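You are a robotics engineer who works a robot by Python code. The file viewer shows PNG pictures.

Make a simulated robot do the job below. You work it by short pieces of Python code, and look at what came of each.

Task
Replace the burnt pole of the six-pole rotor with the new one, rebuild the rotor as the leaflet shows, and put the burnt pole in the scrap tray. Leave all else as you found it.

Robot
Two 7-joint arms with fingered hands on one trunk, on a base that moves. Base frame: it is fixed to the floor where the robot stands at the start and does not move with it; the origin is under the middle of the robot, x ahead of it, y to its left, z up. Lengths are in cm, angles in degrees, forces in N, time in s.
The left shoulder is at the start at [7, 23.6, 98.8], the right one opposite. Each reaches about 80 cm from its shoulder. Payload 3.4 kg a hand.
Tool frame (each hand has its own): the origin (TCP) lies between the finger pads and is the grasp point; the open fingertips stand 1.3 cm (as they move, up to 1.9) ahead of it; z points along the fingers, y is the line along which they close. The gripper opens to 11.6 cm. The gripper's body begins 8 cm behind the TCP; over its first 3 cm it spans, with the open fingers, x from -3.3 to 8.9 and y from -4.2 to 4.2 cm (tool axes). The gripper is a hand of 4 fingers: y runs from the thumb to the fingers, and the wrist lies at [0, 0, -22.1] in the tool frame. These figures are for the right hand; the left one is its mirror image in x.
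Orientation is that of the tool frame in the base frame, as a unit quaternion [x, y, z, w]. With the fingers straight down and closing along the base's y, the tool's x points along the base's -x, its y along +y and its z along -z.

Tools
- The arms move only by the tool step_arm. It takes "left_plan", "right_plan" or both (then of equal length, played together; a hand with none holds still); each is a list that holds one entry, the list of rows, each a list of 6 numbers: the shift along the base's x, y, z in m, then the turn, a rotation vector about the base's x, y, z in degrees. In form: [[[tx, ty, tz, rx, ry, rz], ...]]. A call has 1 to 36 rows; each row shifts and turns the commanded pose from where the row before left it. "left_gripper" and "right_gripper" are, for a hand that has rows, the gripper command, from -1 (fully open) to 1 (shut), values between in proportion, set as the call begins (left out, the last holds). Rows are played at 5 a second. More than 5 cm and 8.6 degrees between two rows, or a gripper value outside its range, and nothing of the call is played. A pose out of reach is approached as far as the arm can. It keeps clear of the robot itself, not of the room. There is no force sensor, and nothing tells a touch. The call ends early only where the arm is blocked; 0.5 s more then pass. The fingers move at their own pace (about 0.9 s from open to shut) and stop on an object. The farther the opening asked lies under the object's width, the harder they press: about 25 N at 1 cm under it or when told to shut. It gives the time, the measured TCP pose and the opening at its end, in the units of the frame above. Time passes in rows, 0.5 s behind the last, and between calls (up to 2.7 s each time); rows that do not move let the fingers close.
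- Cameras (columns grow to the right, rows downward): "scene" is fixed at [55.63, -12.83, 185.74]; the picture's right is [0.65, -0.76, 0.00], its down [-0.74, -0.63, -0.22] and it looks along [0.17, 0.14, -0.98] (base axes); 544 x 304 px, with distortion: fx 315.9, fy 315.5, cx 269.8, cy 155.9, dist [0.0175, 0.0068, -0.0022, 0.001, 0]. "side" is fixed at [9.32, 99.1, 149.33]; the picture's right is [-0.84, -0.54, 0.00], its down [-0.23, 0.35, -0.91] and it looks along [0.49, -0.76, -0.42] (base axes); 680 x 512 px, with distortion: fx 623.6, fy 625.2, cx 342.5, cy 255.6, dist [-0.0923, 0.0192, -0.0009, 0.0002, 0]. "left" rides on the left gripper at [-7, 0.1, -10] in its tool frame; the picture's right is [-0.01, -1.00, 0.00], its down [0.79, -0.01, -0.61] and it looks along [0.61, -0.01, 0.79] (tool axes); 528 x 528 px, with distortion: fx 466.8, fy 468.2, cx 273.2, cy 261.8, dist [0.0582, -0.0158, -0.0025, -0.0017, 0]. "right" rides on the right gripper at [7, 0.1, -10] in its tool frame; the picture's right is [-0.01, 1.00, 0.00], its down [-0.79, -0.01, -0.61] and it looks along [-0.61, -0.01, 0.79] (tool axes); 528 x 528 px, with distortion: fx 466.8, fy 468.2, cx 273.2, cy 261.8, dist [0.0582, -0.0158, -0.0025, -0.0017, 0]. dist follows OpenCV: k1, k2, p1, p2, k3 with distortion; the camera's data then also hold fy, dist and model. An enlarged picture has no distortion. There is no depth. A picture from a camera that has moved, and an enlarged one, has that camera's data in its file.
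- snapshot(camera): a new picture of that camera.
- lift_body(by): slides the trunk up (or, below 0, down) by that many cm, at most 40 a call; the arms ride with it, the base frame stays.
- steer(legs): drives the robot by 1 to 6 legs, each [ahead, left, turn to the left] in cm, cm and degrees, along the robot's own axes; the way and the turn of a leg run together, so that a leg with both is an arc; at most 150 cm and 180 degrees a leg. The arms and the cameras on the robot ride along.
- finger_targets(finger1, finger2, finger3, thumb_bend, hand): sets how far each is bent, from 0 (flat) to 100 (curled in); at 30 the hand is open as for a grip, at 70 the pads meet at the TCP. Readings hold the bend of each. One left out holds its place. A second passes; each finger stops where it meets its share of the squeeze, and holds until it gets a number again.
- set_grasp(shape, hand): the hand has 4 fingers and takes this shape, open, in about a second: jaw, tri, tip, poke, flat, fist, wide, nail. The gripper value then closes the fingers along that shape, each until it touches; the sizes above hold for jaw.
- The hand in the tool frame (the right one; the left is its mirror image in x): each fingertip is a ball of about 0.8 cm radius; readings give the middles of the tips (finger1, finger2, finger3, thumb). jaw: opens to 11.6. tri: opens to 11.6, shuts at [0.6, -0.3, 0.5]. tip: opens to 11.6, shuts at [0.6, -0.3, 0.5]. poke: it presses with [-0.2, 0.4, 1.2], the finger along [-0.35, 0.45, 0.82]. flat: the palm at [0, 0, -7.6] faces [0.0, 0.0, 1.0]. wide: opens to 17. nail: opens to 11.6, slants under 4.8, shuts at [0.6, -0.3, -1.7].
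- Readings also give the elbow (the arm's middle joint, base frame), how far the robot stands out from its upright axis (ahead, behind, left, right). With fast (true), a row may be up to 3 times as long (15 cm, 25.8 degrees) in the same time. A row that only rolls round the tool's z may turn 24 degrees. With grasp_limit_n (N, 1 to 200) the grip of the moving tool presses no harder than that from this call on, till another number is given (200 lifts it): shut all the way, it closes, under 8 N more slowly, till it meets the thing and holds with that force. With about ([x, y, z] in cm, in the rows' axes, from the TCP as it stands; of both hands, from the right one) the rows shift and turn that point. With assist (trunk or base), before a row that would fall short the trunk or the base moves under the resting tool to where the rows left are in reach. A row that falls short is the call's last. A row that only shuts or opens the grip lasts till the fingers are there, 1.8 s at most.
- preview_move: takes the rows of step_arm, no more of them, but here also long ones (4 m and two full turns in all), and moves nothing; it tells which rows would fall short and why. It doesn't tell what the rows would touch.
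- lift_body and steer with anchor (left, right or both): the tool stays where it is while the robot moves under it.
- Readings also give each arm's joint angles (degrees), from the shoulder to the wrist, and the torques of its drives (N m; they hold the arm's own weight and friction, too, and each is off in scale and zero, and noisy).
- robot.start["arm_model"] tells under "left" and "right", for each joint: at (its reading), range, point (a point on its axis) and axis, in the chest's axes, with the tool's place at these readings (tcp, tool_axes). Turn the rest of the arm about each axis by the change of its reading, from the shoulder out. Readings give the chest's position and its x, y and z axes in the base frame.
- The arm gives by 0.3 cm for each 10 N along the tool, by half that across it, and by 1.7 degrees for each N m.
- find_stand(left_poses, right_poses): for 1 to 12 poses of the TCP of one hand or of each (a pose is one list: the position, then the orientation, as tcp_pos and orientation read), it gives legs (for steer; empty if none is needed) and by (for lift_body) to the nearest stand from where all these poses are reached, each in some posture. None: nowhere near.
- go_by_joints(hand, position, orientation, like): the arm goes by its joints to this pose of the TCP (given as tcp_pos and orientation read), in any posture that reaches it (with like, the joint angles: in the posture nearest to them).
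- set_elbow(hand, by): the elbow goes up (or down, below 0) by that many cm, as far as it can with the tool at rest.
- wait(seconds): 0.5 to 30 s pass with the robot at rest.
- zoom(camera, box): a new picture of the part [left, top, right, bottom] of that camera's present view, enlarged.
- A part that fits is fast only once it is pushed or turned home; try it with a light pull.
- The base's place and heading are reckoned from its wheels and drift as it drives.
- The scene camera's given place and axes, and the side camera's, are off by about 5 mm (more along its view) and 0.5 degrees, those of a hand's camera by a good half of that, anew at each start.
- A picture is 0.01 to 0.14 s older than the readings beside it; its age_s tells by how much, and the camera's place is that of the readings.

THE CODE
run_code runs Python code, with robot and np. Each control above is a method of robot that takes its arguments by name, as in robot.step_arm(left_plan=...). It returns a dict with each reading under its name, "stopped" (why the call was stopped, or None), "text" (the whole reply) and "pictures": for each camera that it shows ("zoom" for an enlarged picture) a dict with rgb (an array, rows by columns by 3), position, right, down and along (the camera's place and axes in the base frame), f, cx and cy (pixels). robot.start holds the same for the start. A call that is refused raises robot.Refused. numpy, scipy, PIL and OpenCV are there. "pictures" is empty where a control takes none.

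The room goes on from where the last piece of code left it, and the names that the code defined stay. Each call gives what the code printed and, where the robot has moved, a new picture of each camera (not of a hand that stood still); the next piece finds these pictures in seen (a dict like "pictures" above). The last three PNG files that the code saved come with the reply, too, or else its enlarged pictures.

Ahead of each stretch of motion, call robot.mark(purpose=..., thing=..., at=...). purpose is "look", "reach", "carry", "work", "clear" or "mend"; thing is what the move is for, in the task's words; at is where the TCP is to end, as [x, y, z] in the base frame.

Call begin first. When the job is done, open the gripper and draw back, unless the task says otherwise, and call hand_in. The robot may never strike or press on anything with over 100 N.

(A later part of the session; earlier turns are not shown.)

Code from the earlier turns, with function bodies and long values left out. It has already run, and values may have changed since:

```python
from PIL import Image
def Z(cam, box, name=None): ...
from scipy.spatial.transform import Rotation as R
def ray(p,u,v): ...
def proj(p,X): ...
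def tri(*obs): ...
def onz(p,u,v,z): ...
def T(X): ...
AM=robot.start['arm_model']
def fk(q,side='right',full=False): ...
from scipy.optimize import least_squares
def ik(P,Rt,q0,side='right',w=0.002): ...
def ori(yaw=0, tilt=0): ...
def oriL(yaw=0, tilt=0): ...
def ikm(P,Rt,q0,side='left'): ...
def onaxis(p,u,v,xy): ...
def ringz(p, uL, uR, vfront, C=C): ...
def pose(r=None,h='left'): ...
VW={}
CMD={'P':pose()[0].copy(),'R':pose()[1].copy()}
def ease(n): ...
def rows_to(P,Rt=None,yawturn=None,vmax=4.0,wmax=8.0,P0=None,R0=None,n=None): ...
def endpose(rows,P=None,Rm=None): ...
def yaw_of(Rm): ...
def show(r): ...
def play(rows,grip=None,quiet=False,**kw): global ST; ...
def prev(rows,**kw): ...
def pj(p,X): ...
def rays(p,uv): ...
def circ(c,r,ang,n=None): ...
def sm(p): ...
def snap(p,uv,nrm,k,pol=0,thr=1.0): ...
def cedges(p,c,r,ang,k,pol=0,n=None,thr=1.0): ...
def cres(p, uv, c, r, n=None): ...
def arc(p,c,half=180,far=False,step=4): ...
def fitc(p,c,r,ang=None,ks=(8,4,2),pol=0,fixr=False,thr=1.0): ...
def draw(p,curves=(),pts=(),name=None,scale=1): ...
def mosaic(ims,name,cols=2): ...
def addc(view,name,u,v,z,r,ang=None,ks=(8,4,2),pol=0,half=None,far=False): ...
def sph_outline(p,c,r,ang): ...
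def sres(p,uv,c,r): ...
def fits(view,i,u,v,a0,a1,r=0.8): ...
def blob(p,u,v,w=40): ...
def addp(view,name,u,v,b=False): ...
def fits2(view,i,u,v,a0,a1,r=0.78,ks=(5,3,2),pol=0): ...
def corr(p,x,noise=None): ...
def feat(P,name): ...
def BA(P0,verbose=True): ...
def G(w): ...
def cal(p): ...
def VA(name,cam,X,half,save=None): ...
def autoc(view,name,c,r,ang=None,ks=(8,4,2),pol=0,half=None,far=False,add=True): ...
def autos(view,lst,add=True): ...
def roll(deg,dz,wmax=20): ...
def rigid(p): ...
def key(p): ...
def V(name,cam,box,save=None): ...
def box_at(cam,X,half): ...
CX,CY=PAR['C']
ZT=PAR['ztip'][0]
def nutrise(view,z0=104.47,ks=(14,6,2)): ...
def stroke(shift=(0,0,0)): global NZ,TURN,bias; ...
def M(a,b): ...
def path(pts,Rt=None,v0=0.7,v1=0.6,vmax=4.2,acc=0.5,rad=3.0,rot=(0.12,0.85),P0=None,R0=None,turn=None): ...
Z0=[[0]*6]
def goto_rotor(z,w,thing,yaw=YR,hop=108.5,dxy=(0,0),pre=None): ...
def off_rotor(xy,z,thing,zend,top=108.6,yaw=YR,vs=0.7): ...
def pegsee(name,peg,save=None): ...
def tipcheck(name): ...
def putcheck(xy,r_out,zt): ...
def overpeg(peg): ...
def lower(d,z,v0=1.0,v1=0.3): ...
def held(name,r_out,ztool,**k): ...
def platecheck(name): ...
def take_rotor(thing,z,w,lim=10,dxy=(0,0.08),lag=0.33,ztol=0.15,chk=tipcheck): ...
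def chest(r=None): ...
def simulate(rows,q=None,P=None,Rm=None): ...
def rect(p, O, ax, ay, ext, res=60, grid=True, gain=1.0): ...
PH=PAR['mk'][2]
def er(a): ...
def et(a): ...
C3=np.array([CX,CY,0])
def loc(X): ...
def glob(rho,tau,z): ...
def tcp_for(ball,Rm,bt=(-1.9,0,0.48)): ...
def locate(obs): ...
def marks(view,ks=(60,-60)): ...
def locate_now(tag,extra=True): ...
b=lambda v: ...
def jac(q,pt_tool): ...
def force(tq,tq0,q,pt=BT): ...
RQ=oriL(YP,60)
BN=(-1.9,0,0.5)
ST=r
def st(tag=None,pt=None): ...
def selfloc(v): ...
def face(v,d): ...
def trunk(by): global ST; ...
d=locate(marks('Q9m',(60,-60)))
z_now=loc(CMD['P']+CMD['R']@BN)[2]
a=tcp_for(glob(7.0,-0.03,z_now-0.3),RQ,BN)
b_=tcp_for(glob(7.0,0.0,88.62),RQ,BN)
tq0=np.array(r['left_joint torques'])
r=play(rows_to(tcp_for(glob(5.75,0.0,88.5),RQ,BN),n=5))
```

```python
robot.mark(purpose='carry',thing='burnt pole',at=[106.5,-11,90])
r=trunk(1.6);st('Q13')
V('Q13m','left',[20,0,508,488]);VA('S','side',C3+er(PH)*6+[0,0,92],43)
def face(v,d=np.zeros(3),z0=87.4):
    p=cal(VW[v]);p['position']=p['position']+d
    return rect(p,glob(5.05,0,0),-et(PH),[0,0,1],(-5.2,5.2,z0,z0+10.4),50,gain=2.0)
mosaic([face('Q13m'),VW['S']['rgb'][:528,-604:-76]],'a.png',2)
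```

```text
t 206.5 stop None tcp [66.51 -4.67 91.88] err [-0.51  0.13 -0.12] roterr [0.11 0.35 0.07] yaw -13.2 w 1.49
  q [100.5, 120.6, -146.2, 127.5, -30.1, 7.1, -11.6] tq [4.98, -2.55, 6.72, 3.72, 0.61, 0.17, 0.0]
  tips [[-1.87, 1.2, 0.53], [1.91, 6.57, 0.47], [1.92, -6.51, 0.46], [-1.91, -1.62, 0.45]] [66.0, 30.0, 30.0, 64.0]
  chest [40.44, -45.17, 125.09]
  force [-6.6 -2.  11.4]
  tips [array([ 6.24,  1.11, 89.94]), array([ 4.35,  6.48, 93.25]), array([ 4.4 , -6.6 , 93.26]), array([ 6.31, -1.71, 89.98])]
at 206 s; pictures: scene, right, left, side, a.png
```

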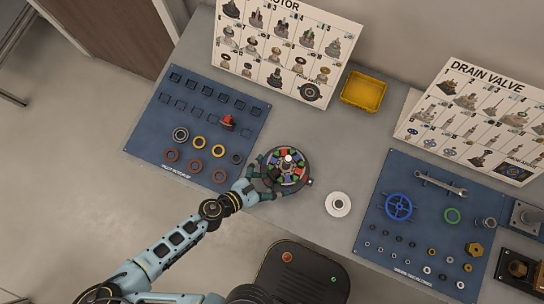

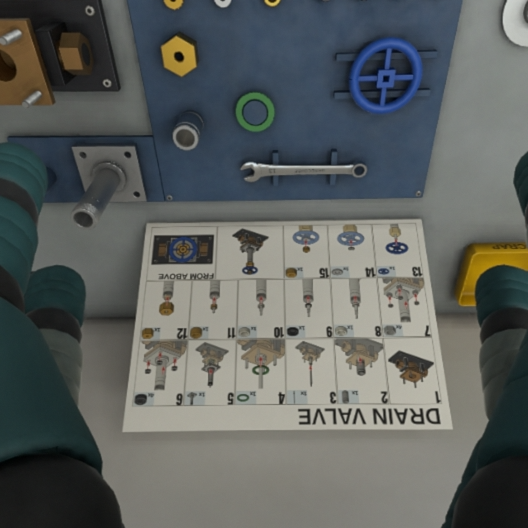

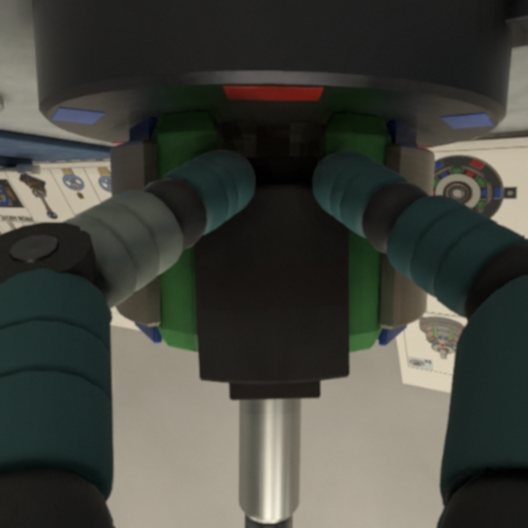

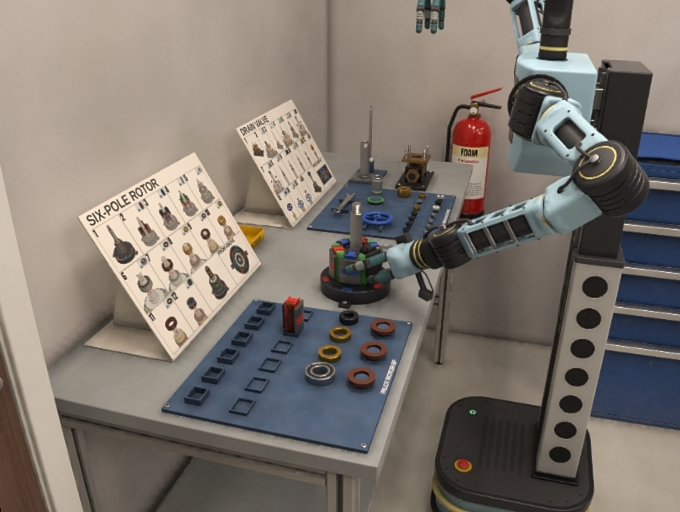

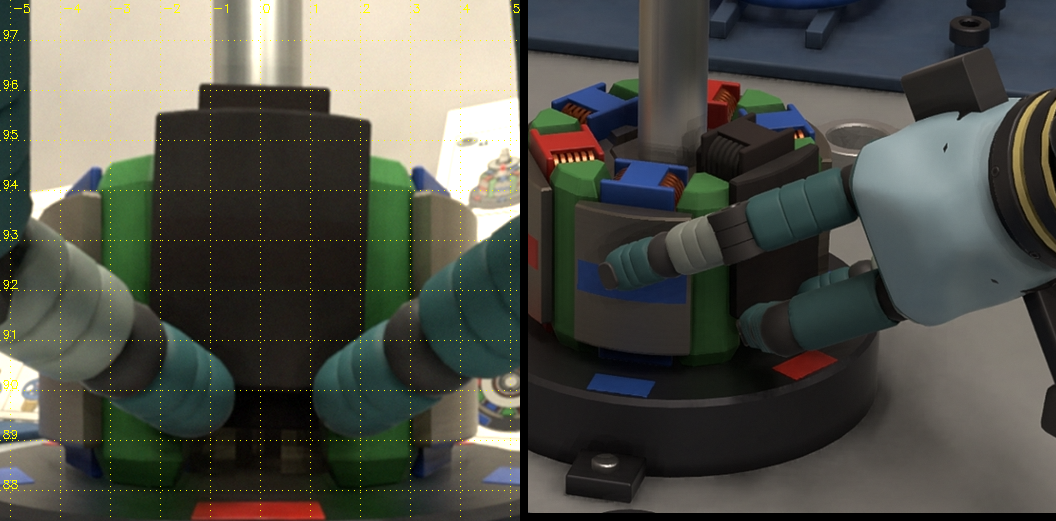

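```python
r=trunk(1.5);st('Q14');V('Q14m','left',[20,0,508,488]);im1=face('Q14m',z0=88.5)
F=force(ST['left_joint torques'],tq0,ST['left_joint angles'],BN)[0]
if F[2]<18 and F[0]<-2:
    r=trunk(1.4);st('Q15')
V('Q15m','left',[20,0,508,488]);VA('S','side',C3+er(PH)*6+[0,0,94],43)
mosaic([im1,face('Q15m',z0=89.5),VW['S']['rgb'][:528,-604:-76]],'a.png',2)
```

```text
t 207.6 stop None tcp [66.55 -4.57 93.38] err [-0.47  0.23 -0.12] roterr [-0.15  0.39  0.3 ] yaw -13.0 w 1.25
  q [99.8, 120.5, -145.4, 127.8, -29.4, 7.1, -11.7] tq [3.67, -2.15, 5.42, 2.87, 0.41, 0.03, -0.1]
  tips [[-1.88, 1.19, 0.56], [1.91, 6.57, 0.47], [1.92, -6.51, 0.46], [-1.89, -1.42, 0.54]] [67.0, 30.0, 30.0, 65.0]
  chest [40.37, -45.21, 126.4]
  force [-4.5 -1.5  9.1]
  tips [array([ 6.24,  1.06, 91.5 ]), array([ 4.37,  6.41, 94.85]), array([ 4.46, -6.67, 94.8 ]), array([ 6.28, -1.55, 91.5 ])]
t 208.7 stop None tcp [66.33 -4.32 94.68] err [-0.69  0.48 -0.22] roterr [-0.19  0.55  0.41] yaw -12.9 w 1.29
  q [99.8, 120.7, -145.5, 127.9, -30.7, 6.8, -10.5] tq [5.14, -4.08, 5.93, 5.48, 0.44, 0.91, -0.24]
  tips [[-1.82, 1.33, 0.49], [1.91, 6.57, 0.47], [1.92, -6.51, 0.46], [-1.83, -1.46, 0.47]] [66.0, 30.0, 30.0, 66.0]
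  chest [40.38, -45.13, 127.77]
  force [-11.8   1.1   8.8]
  tips [array([ 6.44,  1.01, 92.79]), array([ 4.49,  6.21, 96.1 ]), array([ 4.62, -6.86, 96.03]), array([ 6.48, -1.78, 92.78])]
at 209 s; pictures: scene, right, left, side, a.png
```

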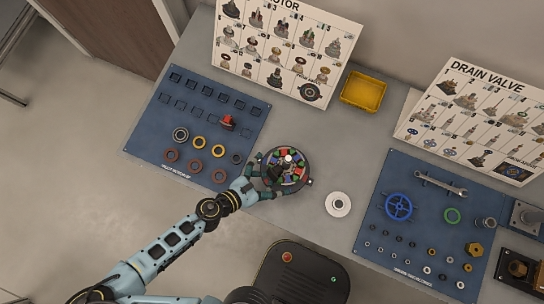

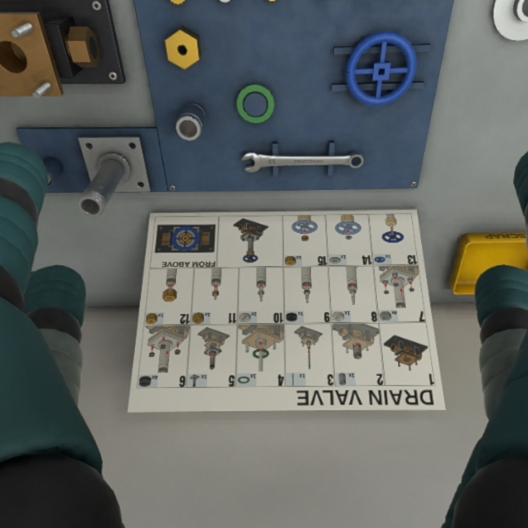

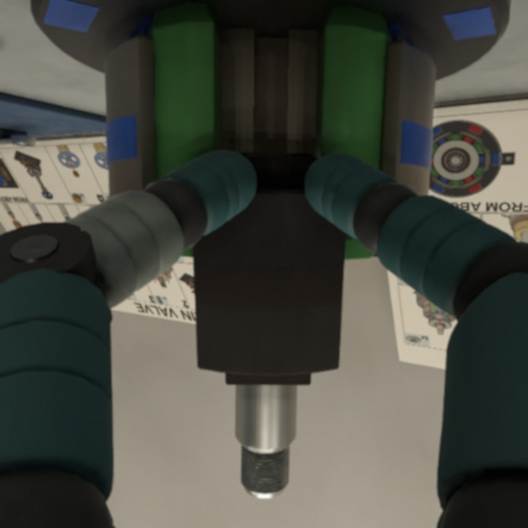

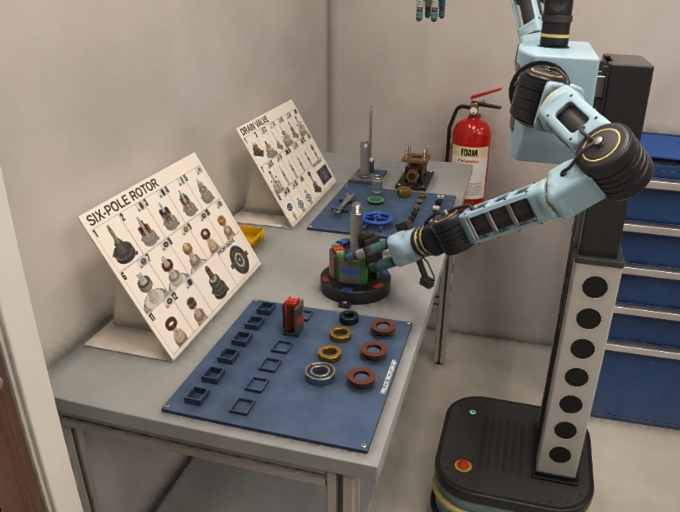

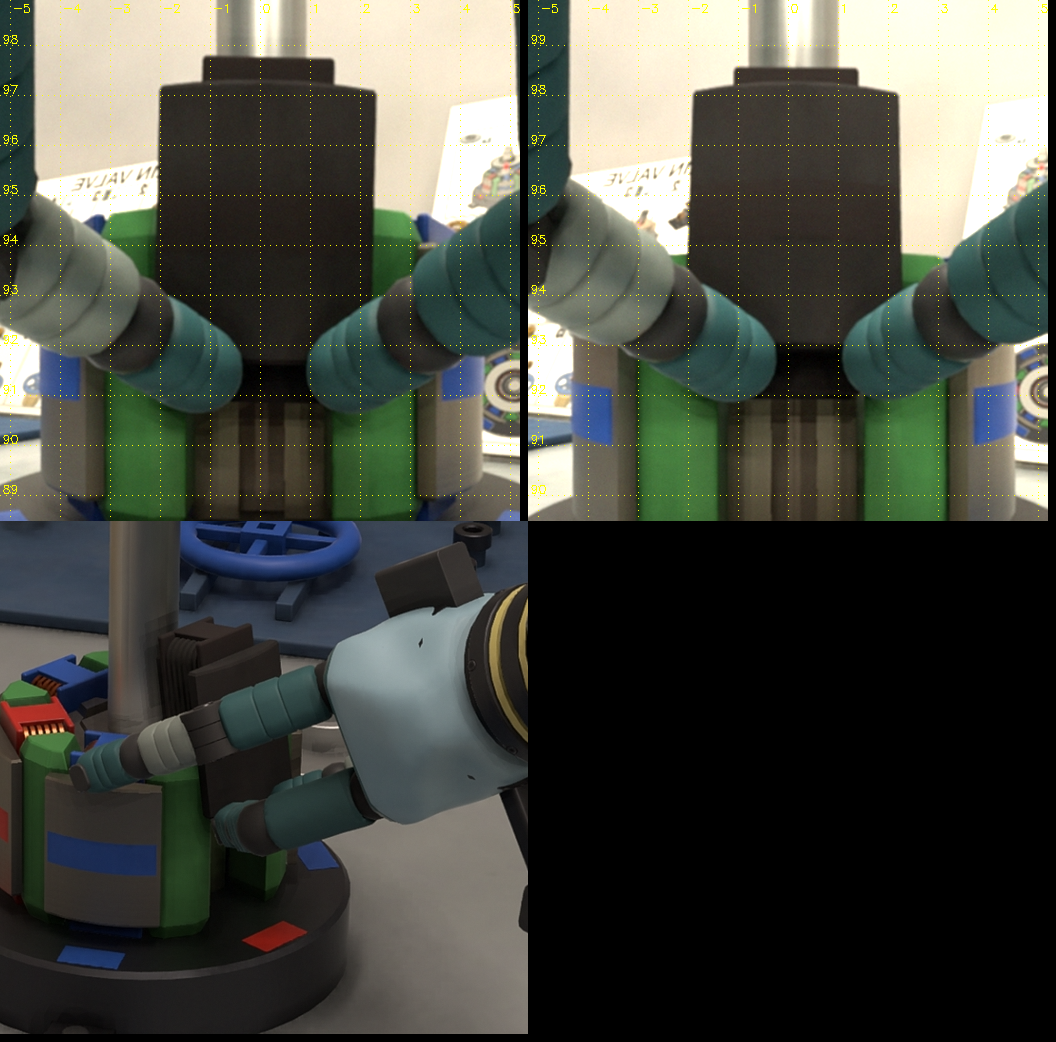

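```python
r=robot.finger_targets(finger2=48,finger3=48,hand='left');ST=r
r=play(Z0*3);st('Q16')
VA('S','side',C3+er(PH)*5+[0,0,95.5],43,'b.png');VA('C','scene',C3+er(PH)*3+[0,0,96],26,'c.png');
```

```text
t 210.7 stop None tcp [66.44 -4.62 94.68] err [-0.58  0.18 -0.22] roterr [-0.55  0.59  0.34] yaw -12.9 w 1.3
  q [100.0, 120.5, -145.7, 127.7, -30.5, 7.1, -10.4] tq [6.2, -3.26, 7.79, 5.56, 0.43, 0.31, -0.28]
  tips [[-1.91, 1.22, 0.44], [1.96, 4.88, 0.62], [1.88, -4.33, 0.47], [-1.78, -1.6, 0.39]] [67.0, 42.0, 45.0, 63.0]
  force [-8.7 -1.1 14.6]
  tips [array([ 6.39,  1.19, 92.81]), array([ 4.28,  4.8 , 96.04]), array([ 4.48, -4.41, 96.01]), array([ 6.45, -1.63, 92.8 ])]
at 211 s; pictures: scene, side, b.png, c.png
```

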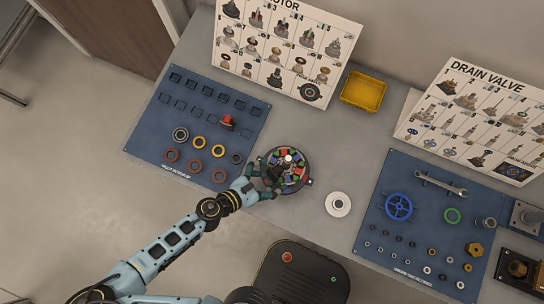

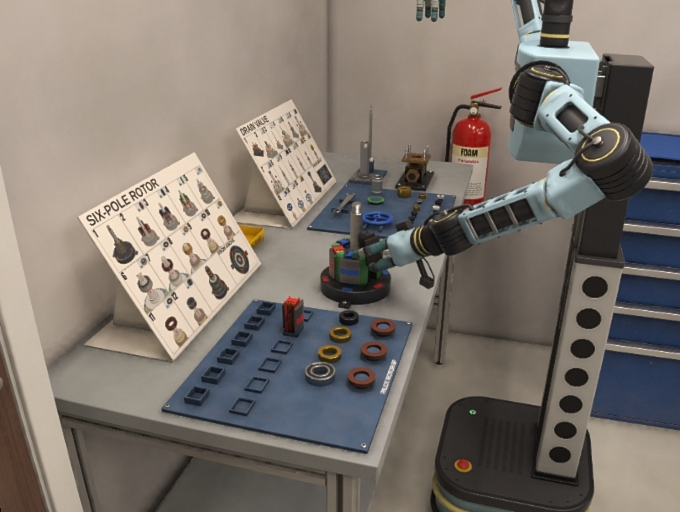

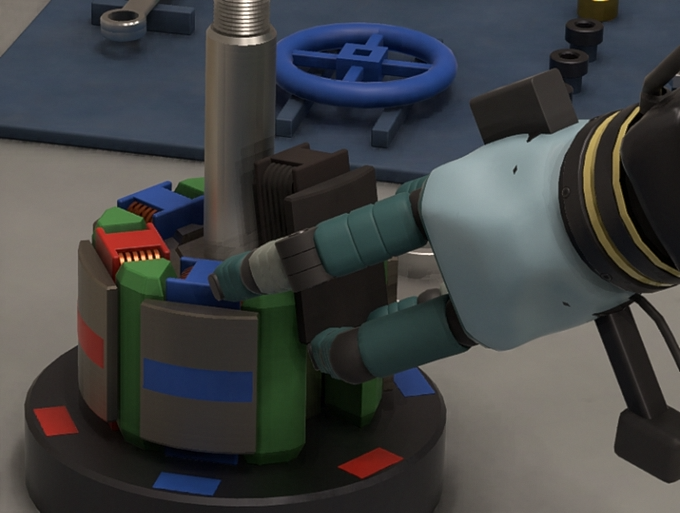

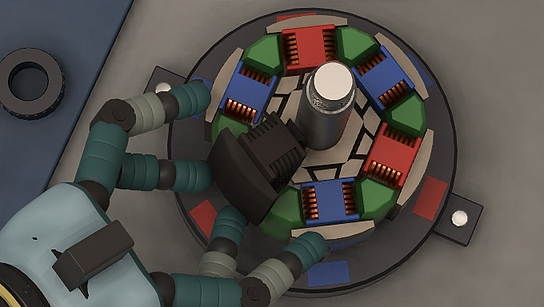

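```python
r=robot.finger_targets(finger2=68,finger3=68,hand='left');ST=r;show(r)
r=play(Z0*8);st('Q17')
V('Q17m','left',[20,0,508,488],'a.png');VA('S','side',C3+er(PH)*5+[0,0,95.5],43,'b.png');VA('C','scene',C3+er(PH)*3+[0,0,96],26,'c.png');
```

```text
t 212.2 stop None tcp [66.31 -4.68 94.71] err [-0.71  0.12 -0.19] roterr [-0.15  0.39  0.3 ] yaw -13.0 w 1.17
  q [99.8, 120.5, -145.4, 127.9, -30.7, 6.9, -10.5] tq [4.51, -3.0, 6.31, 5.39, 0.44, 0.37, -0.09]
  tips [[-1.95, 1.18, 0.57], [1.94, 2.68, 0.64], [1.84, -2.55, 0.65], [-1.99, -1.42, 0.65]] [67.0, 57.0, 57.0, 68.0]
t 213.9 stop None tcp [66.5  -4.52 94.76] err [-0.52  0.28 -0.14] roterr [-0.15  0.39  0.3 ] yaw -13.0 w 1.17
  q [99.7, 120.6, -145.2, 128.0, -30.7, 6.9, -10.5] tq [3.96, -2.96, 5.57, 4.21, 0.43, 0.41, -0.13]
  tips [[-2.02, 1.31, 0.55], [1.94, 2.68, 0.64], [1.94, -2.51, 0.77], [-1.99, -1.42, 0.65]] [67.0, 57.0, 57.0, 68.0]
  force [-6.5  0.3  9.8]
  tips [array([ 6.24,  1.14, 92.85]), array([ 4.24,  2.49, 96.08]), array([ 4.16, -2.7 , 96.  ]), array([ 6.18, -1.59, 92.79])]
at 214 s; pictures: scene, side, a.png, b.png, c.png
```

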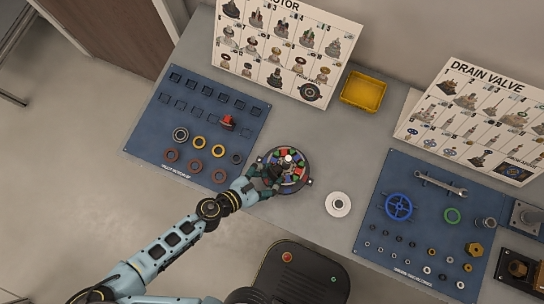

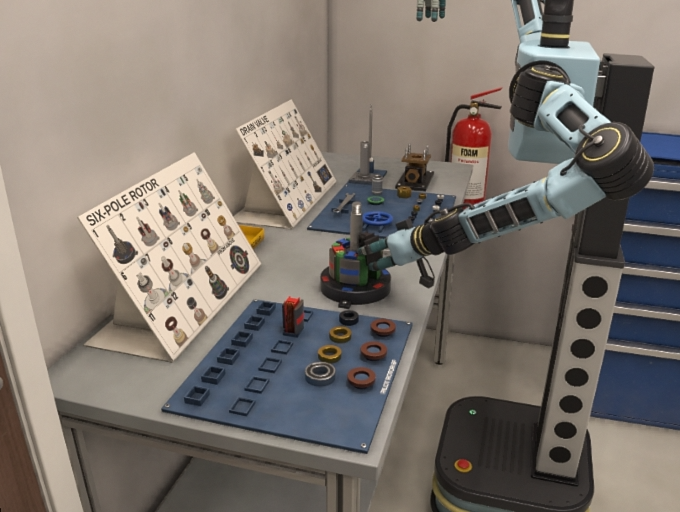

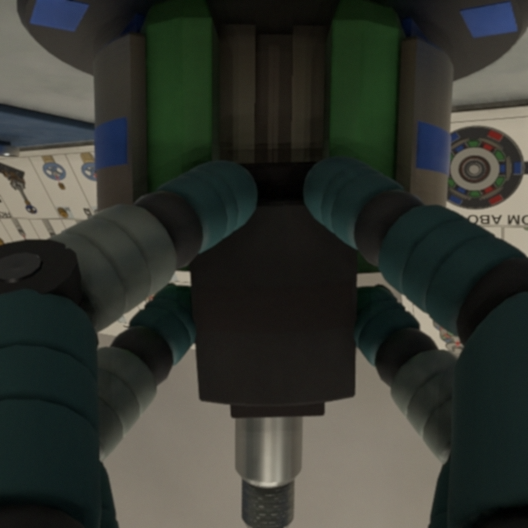

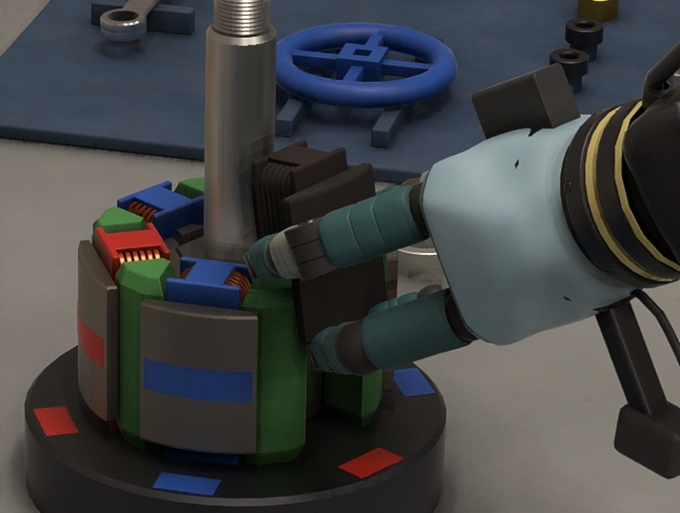

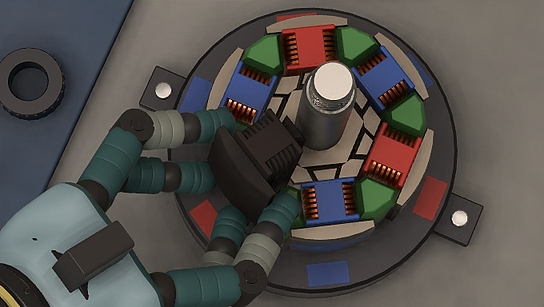

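```python
r=play(rows_to(CMD['P']+er(PH)*0.4-et(PH)*0.1,n=2));st()
r=trunk(2.0);st('Q18')
V('Q18m','left',[20,0,508,488],'a.png');VA('S','side',C3+er(PH)*5+[0,0,96.5],43,'b.png');
```

```text
t 215.0 stop None tcp [66.47 -4.56 94.81] err [-0.18  0.05 -0.09] roterr [-0.23  0.14  0.15] yaw -13.1 w 1.35
  q [99.9, 121.2, -145.3, 127.9, -30.8, 7.7, -10.8] tq [2.48, -1.12, 4.98, 1.87, 0.32, 0.0, -0.13]
  tips [[-1.87, 1.18, 0.49], [1.94, 2.68, 0.64], [1.94, -2.51, 0.77], [-1.84, -1.6, 0.26]] [67.0, 57.0, 57.0, 62.0]
  force [ 0.9 -1.6 10.5]
t 216.1 stop None tcp [66.47 -4.56 96.9 ] err [-0.18  0.05  0.  ] roterr [-0.2  -0.02  0.3 ] yaw -13.0 w 1.32
  q [100.8, 121.3, -146.2, 127.5, -30.7, 7.7, -11.3] tq [0.23, -1.62, 3.94, 2.43, 0.27, 0.58, -0.13]
  tips [[-1.92, 1.48, 0.62], [1.94, 2.68, 0.64], [1.94, -2.51, 0.77], [-1.97, -1.37, 0.66]] [65.0, 57.0, 58.0, 69.0]
  chest [40.73, -45.35, 129.94]
  force [ 3.9  1.8 10.1]
  tips [array([ 6.16,  1.3 , 95.  ]), array([ 4.24,  2.48, 98.29]), array([ 4.15, -2.71, 98.21]), array([ 6.14, -1.55, 94.97])]
at 216 s; pictures: scene, right, left, side, a.png, b.png
```

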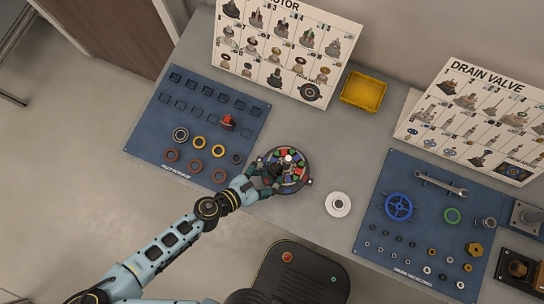

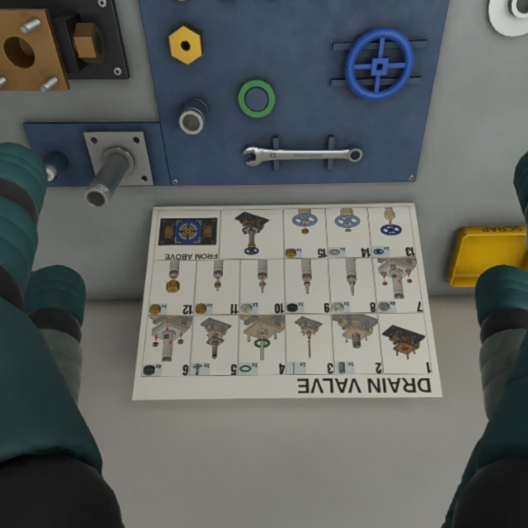

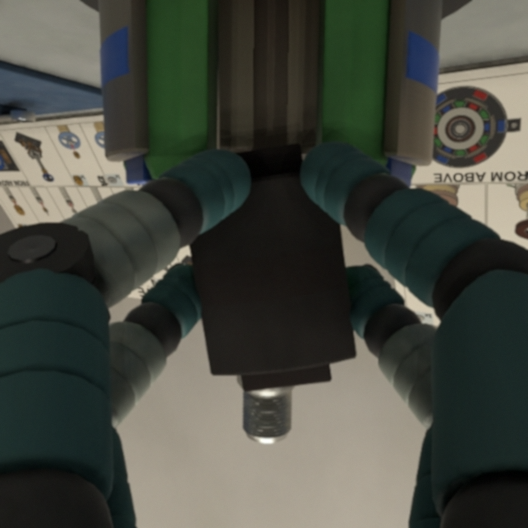

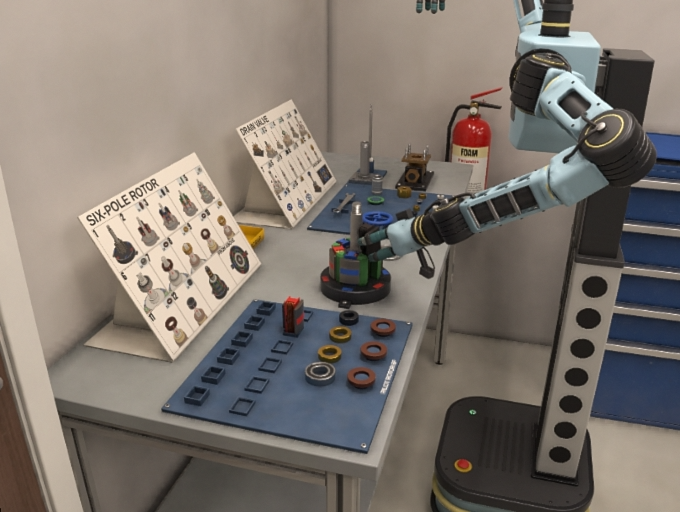

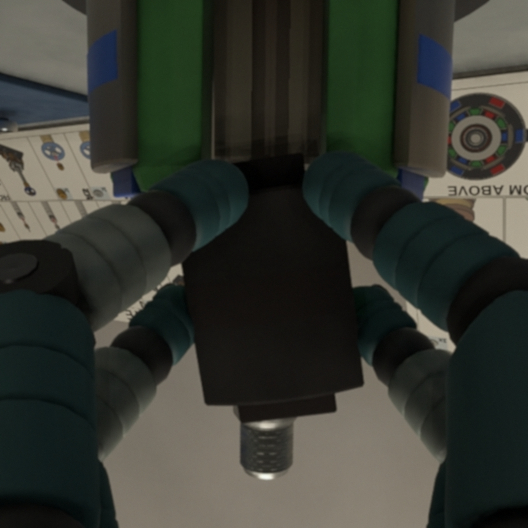

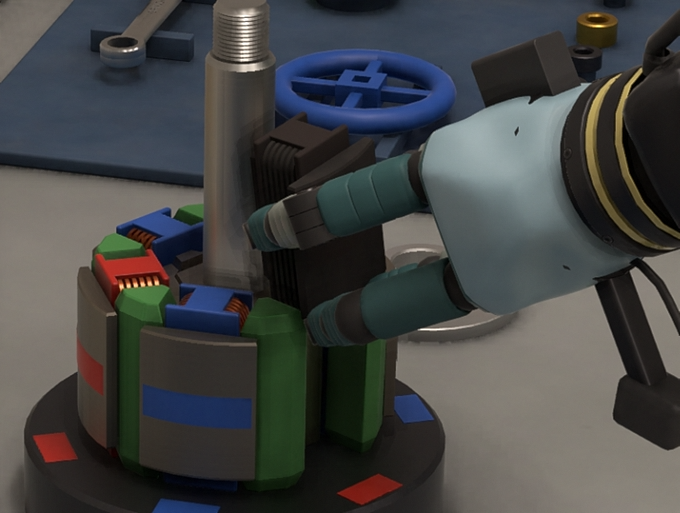

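```python
V('Q19m','left',[20,0,508,488]);VA('C','scene',C3+er(PH)*3+[0,0,98],26,'c.png');VA('S2','side',C3+er(PH)*5+[0,0,96.5],43)
mosaic([face('Q18m',z0=91.5),face('Q19m',z0=91.5),VW['S']['rgb'][:528,-604:-76],VW['S2']['rgb'][:528,-604:-76]],'a.png',2)
```

```text
at 216 s; pictures: c.png, a.png
```

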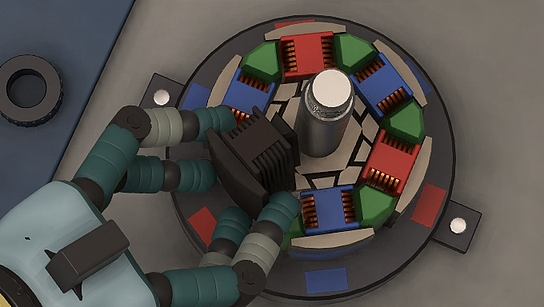

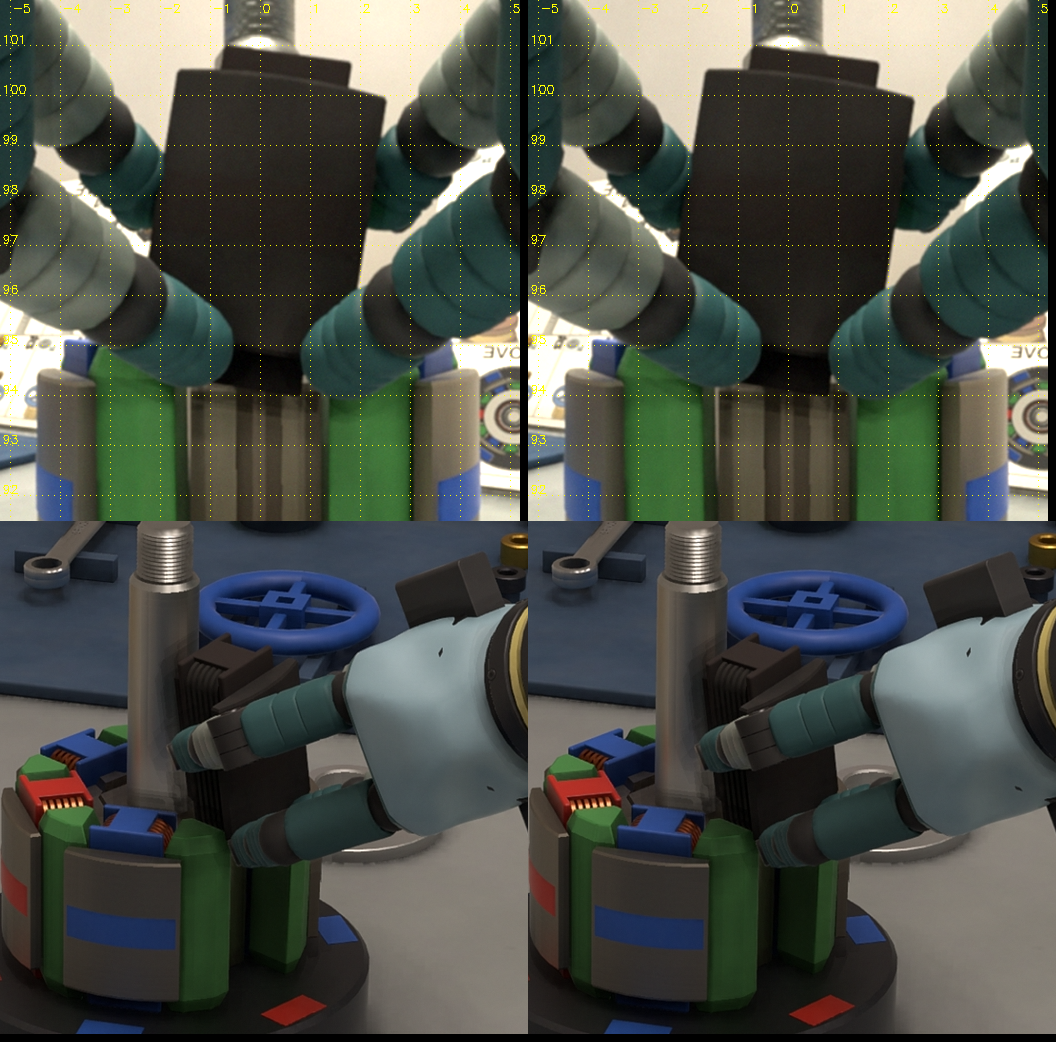

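```python
r=trunk(2.2)
V('Q20m','left',[20,0,508,488]);VA('S','side',C3+er(PH)*5+[0,0,97.5],43)
mosaic([face('Q20m',z0=93.7),VW['S']['rgb'][:528,-604:-76]],'a.png',2)
def rotrows(R0,R1fun,pts,n,P0=None):
    P0=CMD['P'] if P0 is None else P0
    from scipy.interpolate import PchipInterpolator
    W=np.array([P0]+[np.array(q,float) for q in pts]);s=np.r_[0,np.cumsum(np.linalg.norm(np.diff(W,axis=0),axis=1))];s/=s[-1]
    u=np.r_[0,ease(n)];X=PchipInterpolator(s,W)(u);Rs=[R0]+[R1fun(k) for k in u[1:]]
    return [list(np.r_[(X[i+1]-X[i])/100,R.from_matrix(Rs[i+1]@Rs[i].T).as_rotvec(degrees=True)]) for i in range(n)]
def sstep(x,a,b): x=np.clip((x-a)/(b-a),0,1);return 0.7*x+0.3*(3*x*x-2*x**3)
def oriR(yaw,t,phi): return oriL(yaw,t)@R.from_euler('z',phi,degrees=True).as_matrix()
P=CMD['P']
rows1=path([P+[-0.6,0.3,3.0],[66.3,-1.5,111.5],[76,-3.5,113]],Rt=oriL(0,45),rad=[1.5,3],v0=0.6,v1=2.0,vmax=2.2,acc=0.3,rot=(0.1,1.0))
P1,R1=endpose(rows1)
for sg in (1,-1):
    rows2=rotrows(R1,lambda k:oriR(9*k,45,sg*180*k),[[93,-8.5,113]],28,P0=P1)
    print(sg,len(rows1),np.max(np.linalg.norm(np.array(rows2)[:,3:],axis=1)))
    for o in simulate(rows1+rows2)[2::5]: print(*o)
```

```text
t 217.1 stop None tcp [66.57 -4.43 99.18] err [-0.08  0.18  0.08] roterr [-0.1   0.02  0.37] yaw -12.9 w 1.24
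  q [99.9, 121.1, -145.2, 127.8, -29.5, 7.6, -11.9] tq [0.77, -1.93, 4.15, 1.83, 0.33, 0.13, -0.1]
  tips [[-1.92, 1.48, 0.62], [1.89, 2.74, 0.67], [1.89, -2.21, 0.74], [-2.0, -1.33, 0.43]] [65.0, 57.0, 60.0, 66.0]
  chest [40.58, -45.18, 131.98]
1 12 7.748889910006839
[ 66.2  -4.3 101.9] [  90.  121. -133.  132.  -29.    7.   -8.] 0.01 [ 22.  -0. 130.] 26.6
[ 67.7  -1.9 111.4] [ 37. 128. -70. 143. -17.  -0.  16.] 0.02 [ 27.  -0. 144.] 30.5
[ 76.3  -3.6 113. ] [ -7. 138. -19. 137.   5. -11.  26.] 0.0 [ 40.  -1. 151.] 26.6
[ 78.8  -4.3 113. ] [-15. 144. -12. 135.  -4. -14.  17.] 0.0 [ 44.  -2. 152.] 25.4
[ 82.2  -5.3 113. ] [-22. 147.  -3. 130.   9. -15. -25.] 0.02 [ 47.  -3. 152.] 24.5
[ 86.   -6.4 113. ] [-29. 147.   7. 123.  30. -18. -82.] 0.02 [ 50.  -3. 151.] 24.4
[ 89.5  -7.5 113. ] [ -37.  147.   16.  117.   45.  -22. -132.] 0.01 [ 52.  -2. 149.] 24.1
[ 92.3  -8.3 113. ] [ -43.  147.   23.  111.   53.  -25. -169.] 0.01 [ 54.  -2. 147.] 24.6
-1 12 8.316166609022712
[ 66.2  -4.3 101.9] [  90.  121. -133.  132.  -29.    7.   -8.] 0.01 [ 22.  -0. 130.] 26.6
[ 67.7  -1.9 111.4] [ 37. 128. -70. 143. -17.  -0.  16.] 0.02 [ 27.  -0. 144.] 30.5
[ 76.3  -3.6 113. ] [ -6. 137. -19. 137.   8. -11.  29.] 0.0 [ 40.  -1. 151.] 26.8
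[ 78.8  -4.3 113. ] [-12. 135. -11. 134.  24. -15.  44.] 0.0 [ 42.   0. 150.] 25.7
[ 82.2  -5.3 113. ] [-22. 130.   3. 130.  42. -22.  63.] 0.0 [ 44.   2. 147.] 24.5
[ 86.   -6.4 113. ] [-37. 125.  22. 123.  51. -32.  93.] 0.01 [ 46.   4. 144.] 24.1
[ 89.5  -7.5 113. ] [-51. 127.  37. 117.  54. -38. 128.] 0.0 [ 50.   4. 141.] 23.8
[ 92.3  -8.3 113. ] [-60. 129.  47. 111.  55. -41. 155.] 0.0 [ 52.   3. 140.] 24.2
at 217 s; pictures: scene, right, left, side, a.png
```

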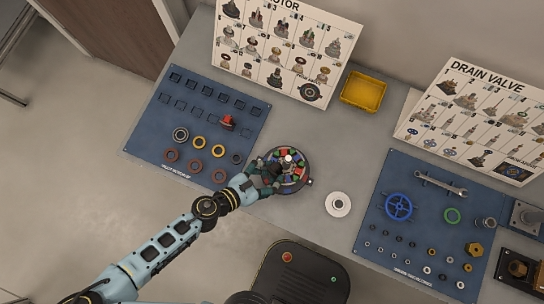

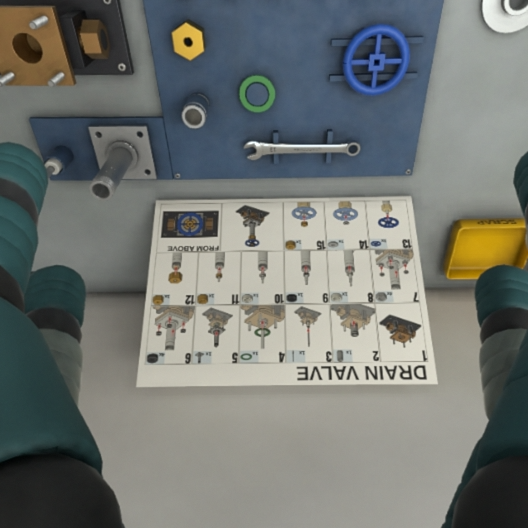

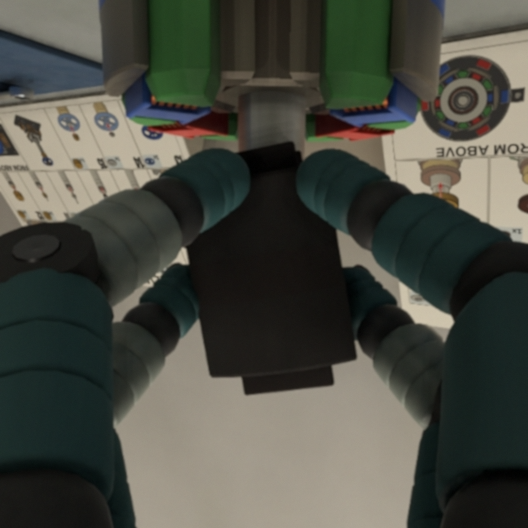

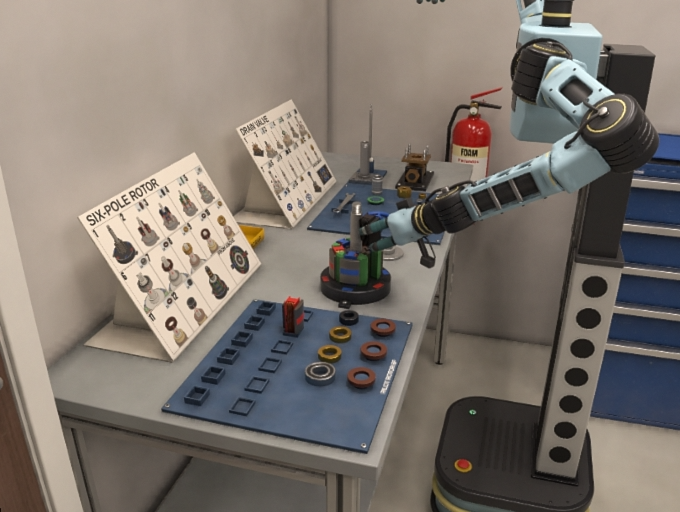

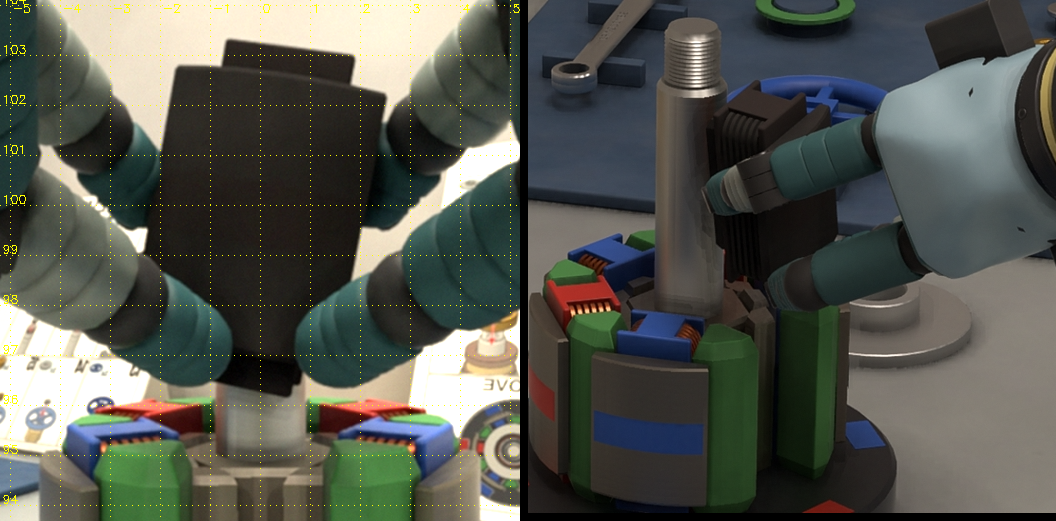

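```python
def sim2(rows,q=None,P=None,Rm=None,dz=0,w=0.01,wel=0.0,el0=0):
    cp,cR=chest();cp=cp+[0,0,dz];q=np.array(ST['left_joint angles'] if q is None else q,float);P=CMD['P'].copy() if P is None else P;Rm=CMD['R'].copy() if Rm is None else Rm;out=[]
    rg=np.array(AM['left']['range'])
    for row in rows:
        P,Rm=endpose([row],P,Rm);q0=np.clip(q,rg[:,0]+.5,rg[:,1]-.5);Pt=cR.T@(P-cp);Rt=cR.T@Rm
        def f(q):
            p,r_,pts=fk(q,'left',True);return np.r_[p-Pt,R.from_matrix(r_@Rt.T).as_rotvec()*30,w*(q-q0),wel*(pts[3][2]-el0)]
        s=least_squares(f,q0,bounds=(rg[:,0],rg[:,1]));q=s.x;pts=[cp+cR@x for x in fk(q,'left',True)[2]]
        el,wr=pts[3],pts[5];t=np.linspace(0,1,20)[:,None];d=np.linalg.norm(el+(wr-el)*t-[CX,CY,ZT],axis=1).min()
        out.append((P.round(1),q.round(0),round(float(np.linalg.norm(s.fun[:6])),2),el.round(0),round(d,1)))
    return out
P=CMD['P']
rows1=path([P+[-0.8,0.8,1.5],[66,3,105],[70,3,110.5],[80,-1,112]],Rt=oriL(3,25),rad=[1.0,3,4],v0=0.6,v1=1.5,vmax=2.0,acc=0.3,rot=(0.1,0.62))
for wel in (0,0.03):
    print(wel,len(rows1))
    for o in sim2(rows1,wel=wel)[1::2]: print(*o)
prev(rows1);
```

```text
0 16
[ 66.1  -3.9 100.3] [  96.  121. -140.  129.  -29.    9.  -10.] 0.0 [ 22.  -1. 128.] 26.4
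[ 65.9  -1.8 101.9] [  84.  119. -127.  129.  -29.    9.   -4.] 0.01 [ 23.   0. 131.] 27.3
[ 66.    1.3 104. ] [ 43. 117. -85. 131. -28.   4.  15.] 0.05 [ 27.   2. 139.] 28.2
[ 67.4   3.  106.9] [  4. 131. -45. 132. -17.   3.  32.] 0.02 [ 35.   1. 149.] 28.5
[ 70.    2.7 109.7] [ -9. 147. -28. 129. -16.   9.  52.] 0.04 [ 42.  -3. 153.] 28.8
[ 73.3   1.7 111. ] [-12. 147. -19. 125. -36.  14.  78.] 0.02 [ 44.  -3. 153.] 28.5
[ 76.8   0.3 111.5] [-18. 147. -10. 121. -43.  17.  90.] 0.01 [ 46.  -3. 153.] 27.9
[ 80.  -1. 112.] [-23. 147.  -3. 116. -48.  20.  98.] 0.01 [ 48.  -3. 152.] 27.7
0.03 16
[ 66.1  -3.9 100.3] [  95.  121. -140.  129.  -28.    9.  -12.] 0.0 [ 22.  -0. 129.] 26.4
[ 65.9  -1.8 101.9] [  84.  119. -126.  129.  -26.    9.   -6.] 0.01 [ 23.   0. 131.] 27.3
[ 66.    1.3 104. ] [ 43. 117. -85. 131. -26.   4.  14.] 0.05 [ 27.   2. 139.] 28.2
[ 67.4   3.  106.9] [  4. 131. -45. 132. -18.   3.  32.] 0.03 [ 35.   1. 149.] 28.5
[ 70.    2.7 109.7] [ -9. 147. -28. 129. -16.   9.  52.] 0.03 [ 42.  -3. 153.] 28.8
[ 73.3   1.7 111. ] [-13. 147. -19. 125. -36.  14.  78.] 0.02 [ 44.  -3. 153.] 28.5
[ 76.8   0.3 111.5] [-17. 144.  -9. 121. -50.  19.  96.] 0.02 [ 45.  -2. 152.] 27.9
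[ 80.  -1. 112.] [-24. 127.   9. 116. -77.  36. 116.] 0.01 [ 44.   3. 146.] 27.7
every row is in reach
left fingertips at the last pose, as now bent (base frame): [[78.5, -2.5, 110.8], [82.1, -3.5, 112.3], [81.8, 1.4, 112.3], [78.2, 0.3, 110.9]]
at 217 s; pictures: scene, side
```

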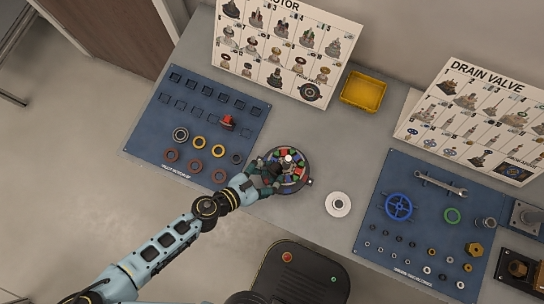

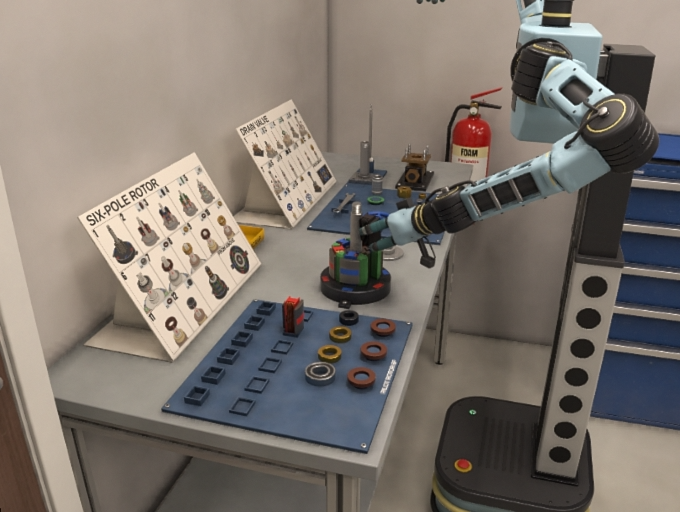

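```python
import inspect
print(CMD)
print({k:v for k,v in ST.items() if k not in ('pictures','text')} if isinstance(ST,dict) else ST)
r=robot.snapshot(camera='side'); 
from PIL import Image
a=robot.snapshot(camera='side')['pictures']['side']['rgb']; Image.fromarray(a).save('s1.png')
a=robot.snapshot(camera='scene')['pictures']['scene']['rgb']; Image.fromarray(a).resize((1056,590)).save('s2.png')
a=robot.snapshot(camera='left')['pictures']['left']['rgb']; Image.fromarray(a).save('s3.png')
```

```text
{'P': array([66.65458229, -4.61342624, 99.09544827]), 'R': array([[ 4.86623415e-01, -2.29762064e-01,  8.42856480e-01],
       [-1.14881032e-01, -9.73246831e-01, -1.98979784e-01],
       [ 8.66025404e-01,  2.87715975e-17, -5.00000000e-01]])}
{'stopped': None, 'time': 217.1, 'left_tcp_pos': [66.57, -4.43, 99.18], 'left_orientation': [0.861, -0.097, 0.497, 0.057], 'left_gripper_width': 1.24, 'left_shape': 'fingers', 'left_bend': [65.0, 57.0, 60.0, 66.0], 'left_fingertips': [[-1.92, 1.48, 0.62], [1.89, 2.74, 0.67], [1.89, -2.21, 0.74], [-2.0, -1.33, 0.43]], 'left_joint angles': [99.9, 121.1, -145.2, 127.8, -29.5, 7.6, -11.9], 'left_joint torques': [0.77, -1.93, 4.15, 1.83, 0.33, 0.13, -0.1], 'left_elbow': [22.64, -0.46, 127.42], 'right_tcp_pos': [80.49, -55.31, 143.62], 'right_orientation': [-0.138, 0.99, -0.001, -0.001], 'right_gripper_width': 11.59, 'right_shape': 'jaw', 'right_bend': [30.0, 30.0, 30.0, 30.0], 'right_fingertips': [[1.94, 6.6, 0.48], [-1.91, 6.57, 0.5], [-1.8, -6.6, 0.49], [1.9, -6.62, 0.47]], 'right_joint angles': [-13.5, 142.3, 53.3, 91.9, 145.2, -108.2, -46.5], 'right_joint torques': [7.18, 2.81, 3.5, -4.5, 0.09, -0.06, -0.09], 'right_elbow': [64.56, -78.85, 153.87], 'trunk travel left (down, up)': [-82.9, 11.1], 'robot x, y, heading': [40.51, -45.18, 15.7],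 'stands out': [40.8, 26.3, 55.1, 46.1], 'chest position': [40.58, -45.18, 131.98], 'chest axes': [[0.9626, 0.2708, -0.0013], [-0.2708, 0.9626, -0.001], [0.001, 0.0013, 1.0]]}
at 217 s; pictures: s1.png, s2.png, s3.png
```

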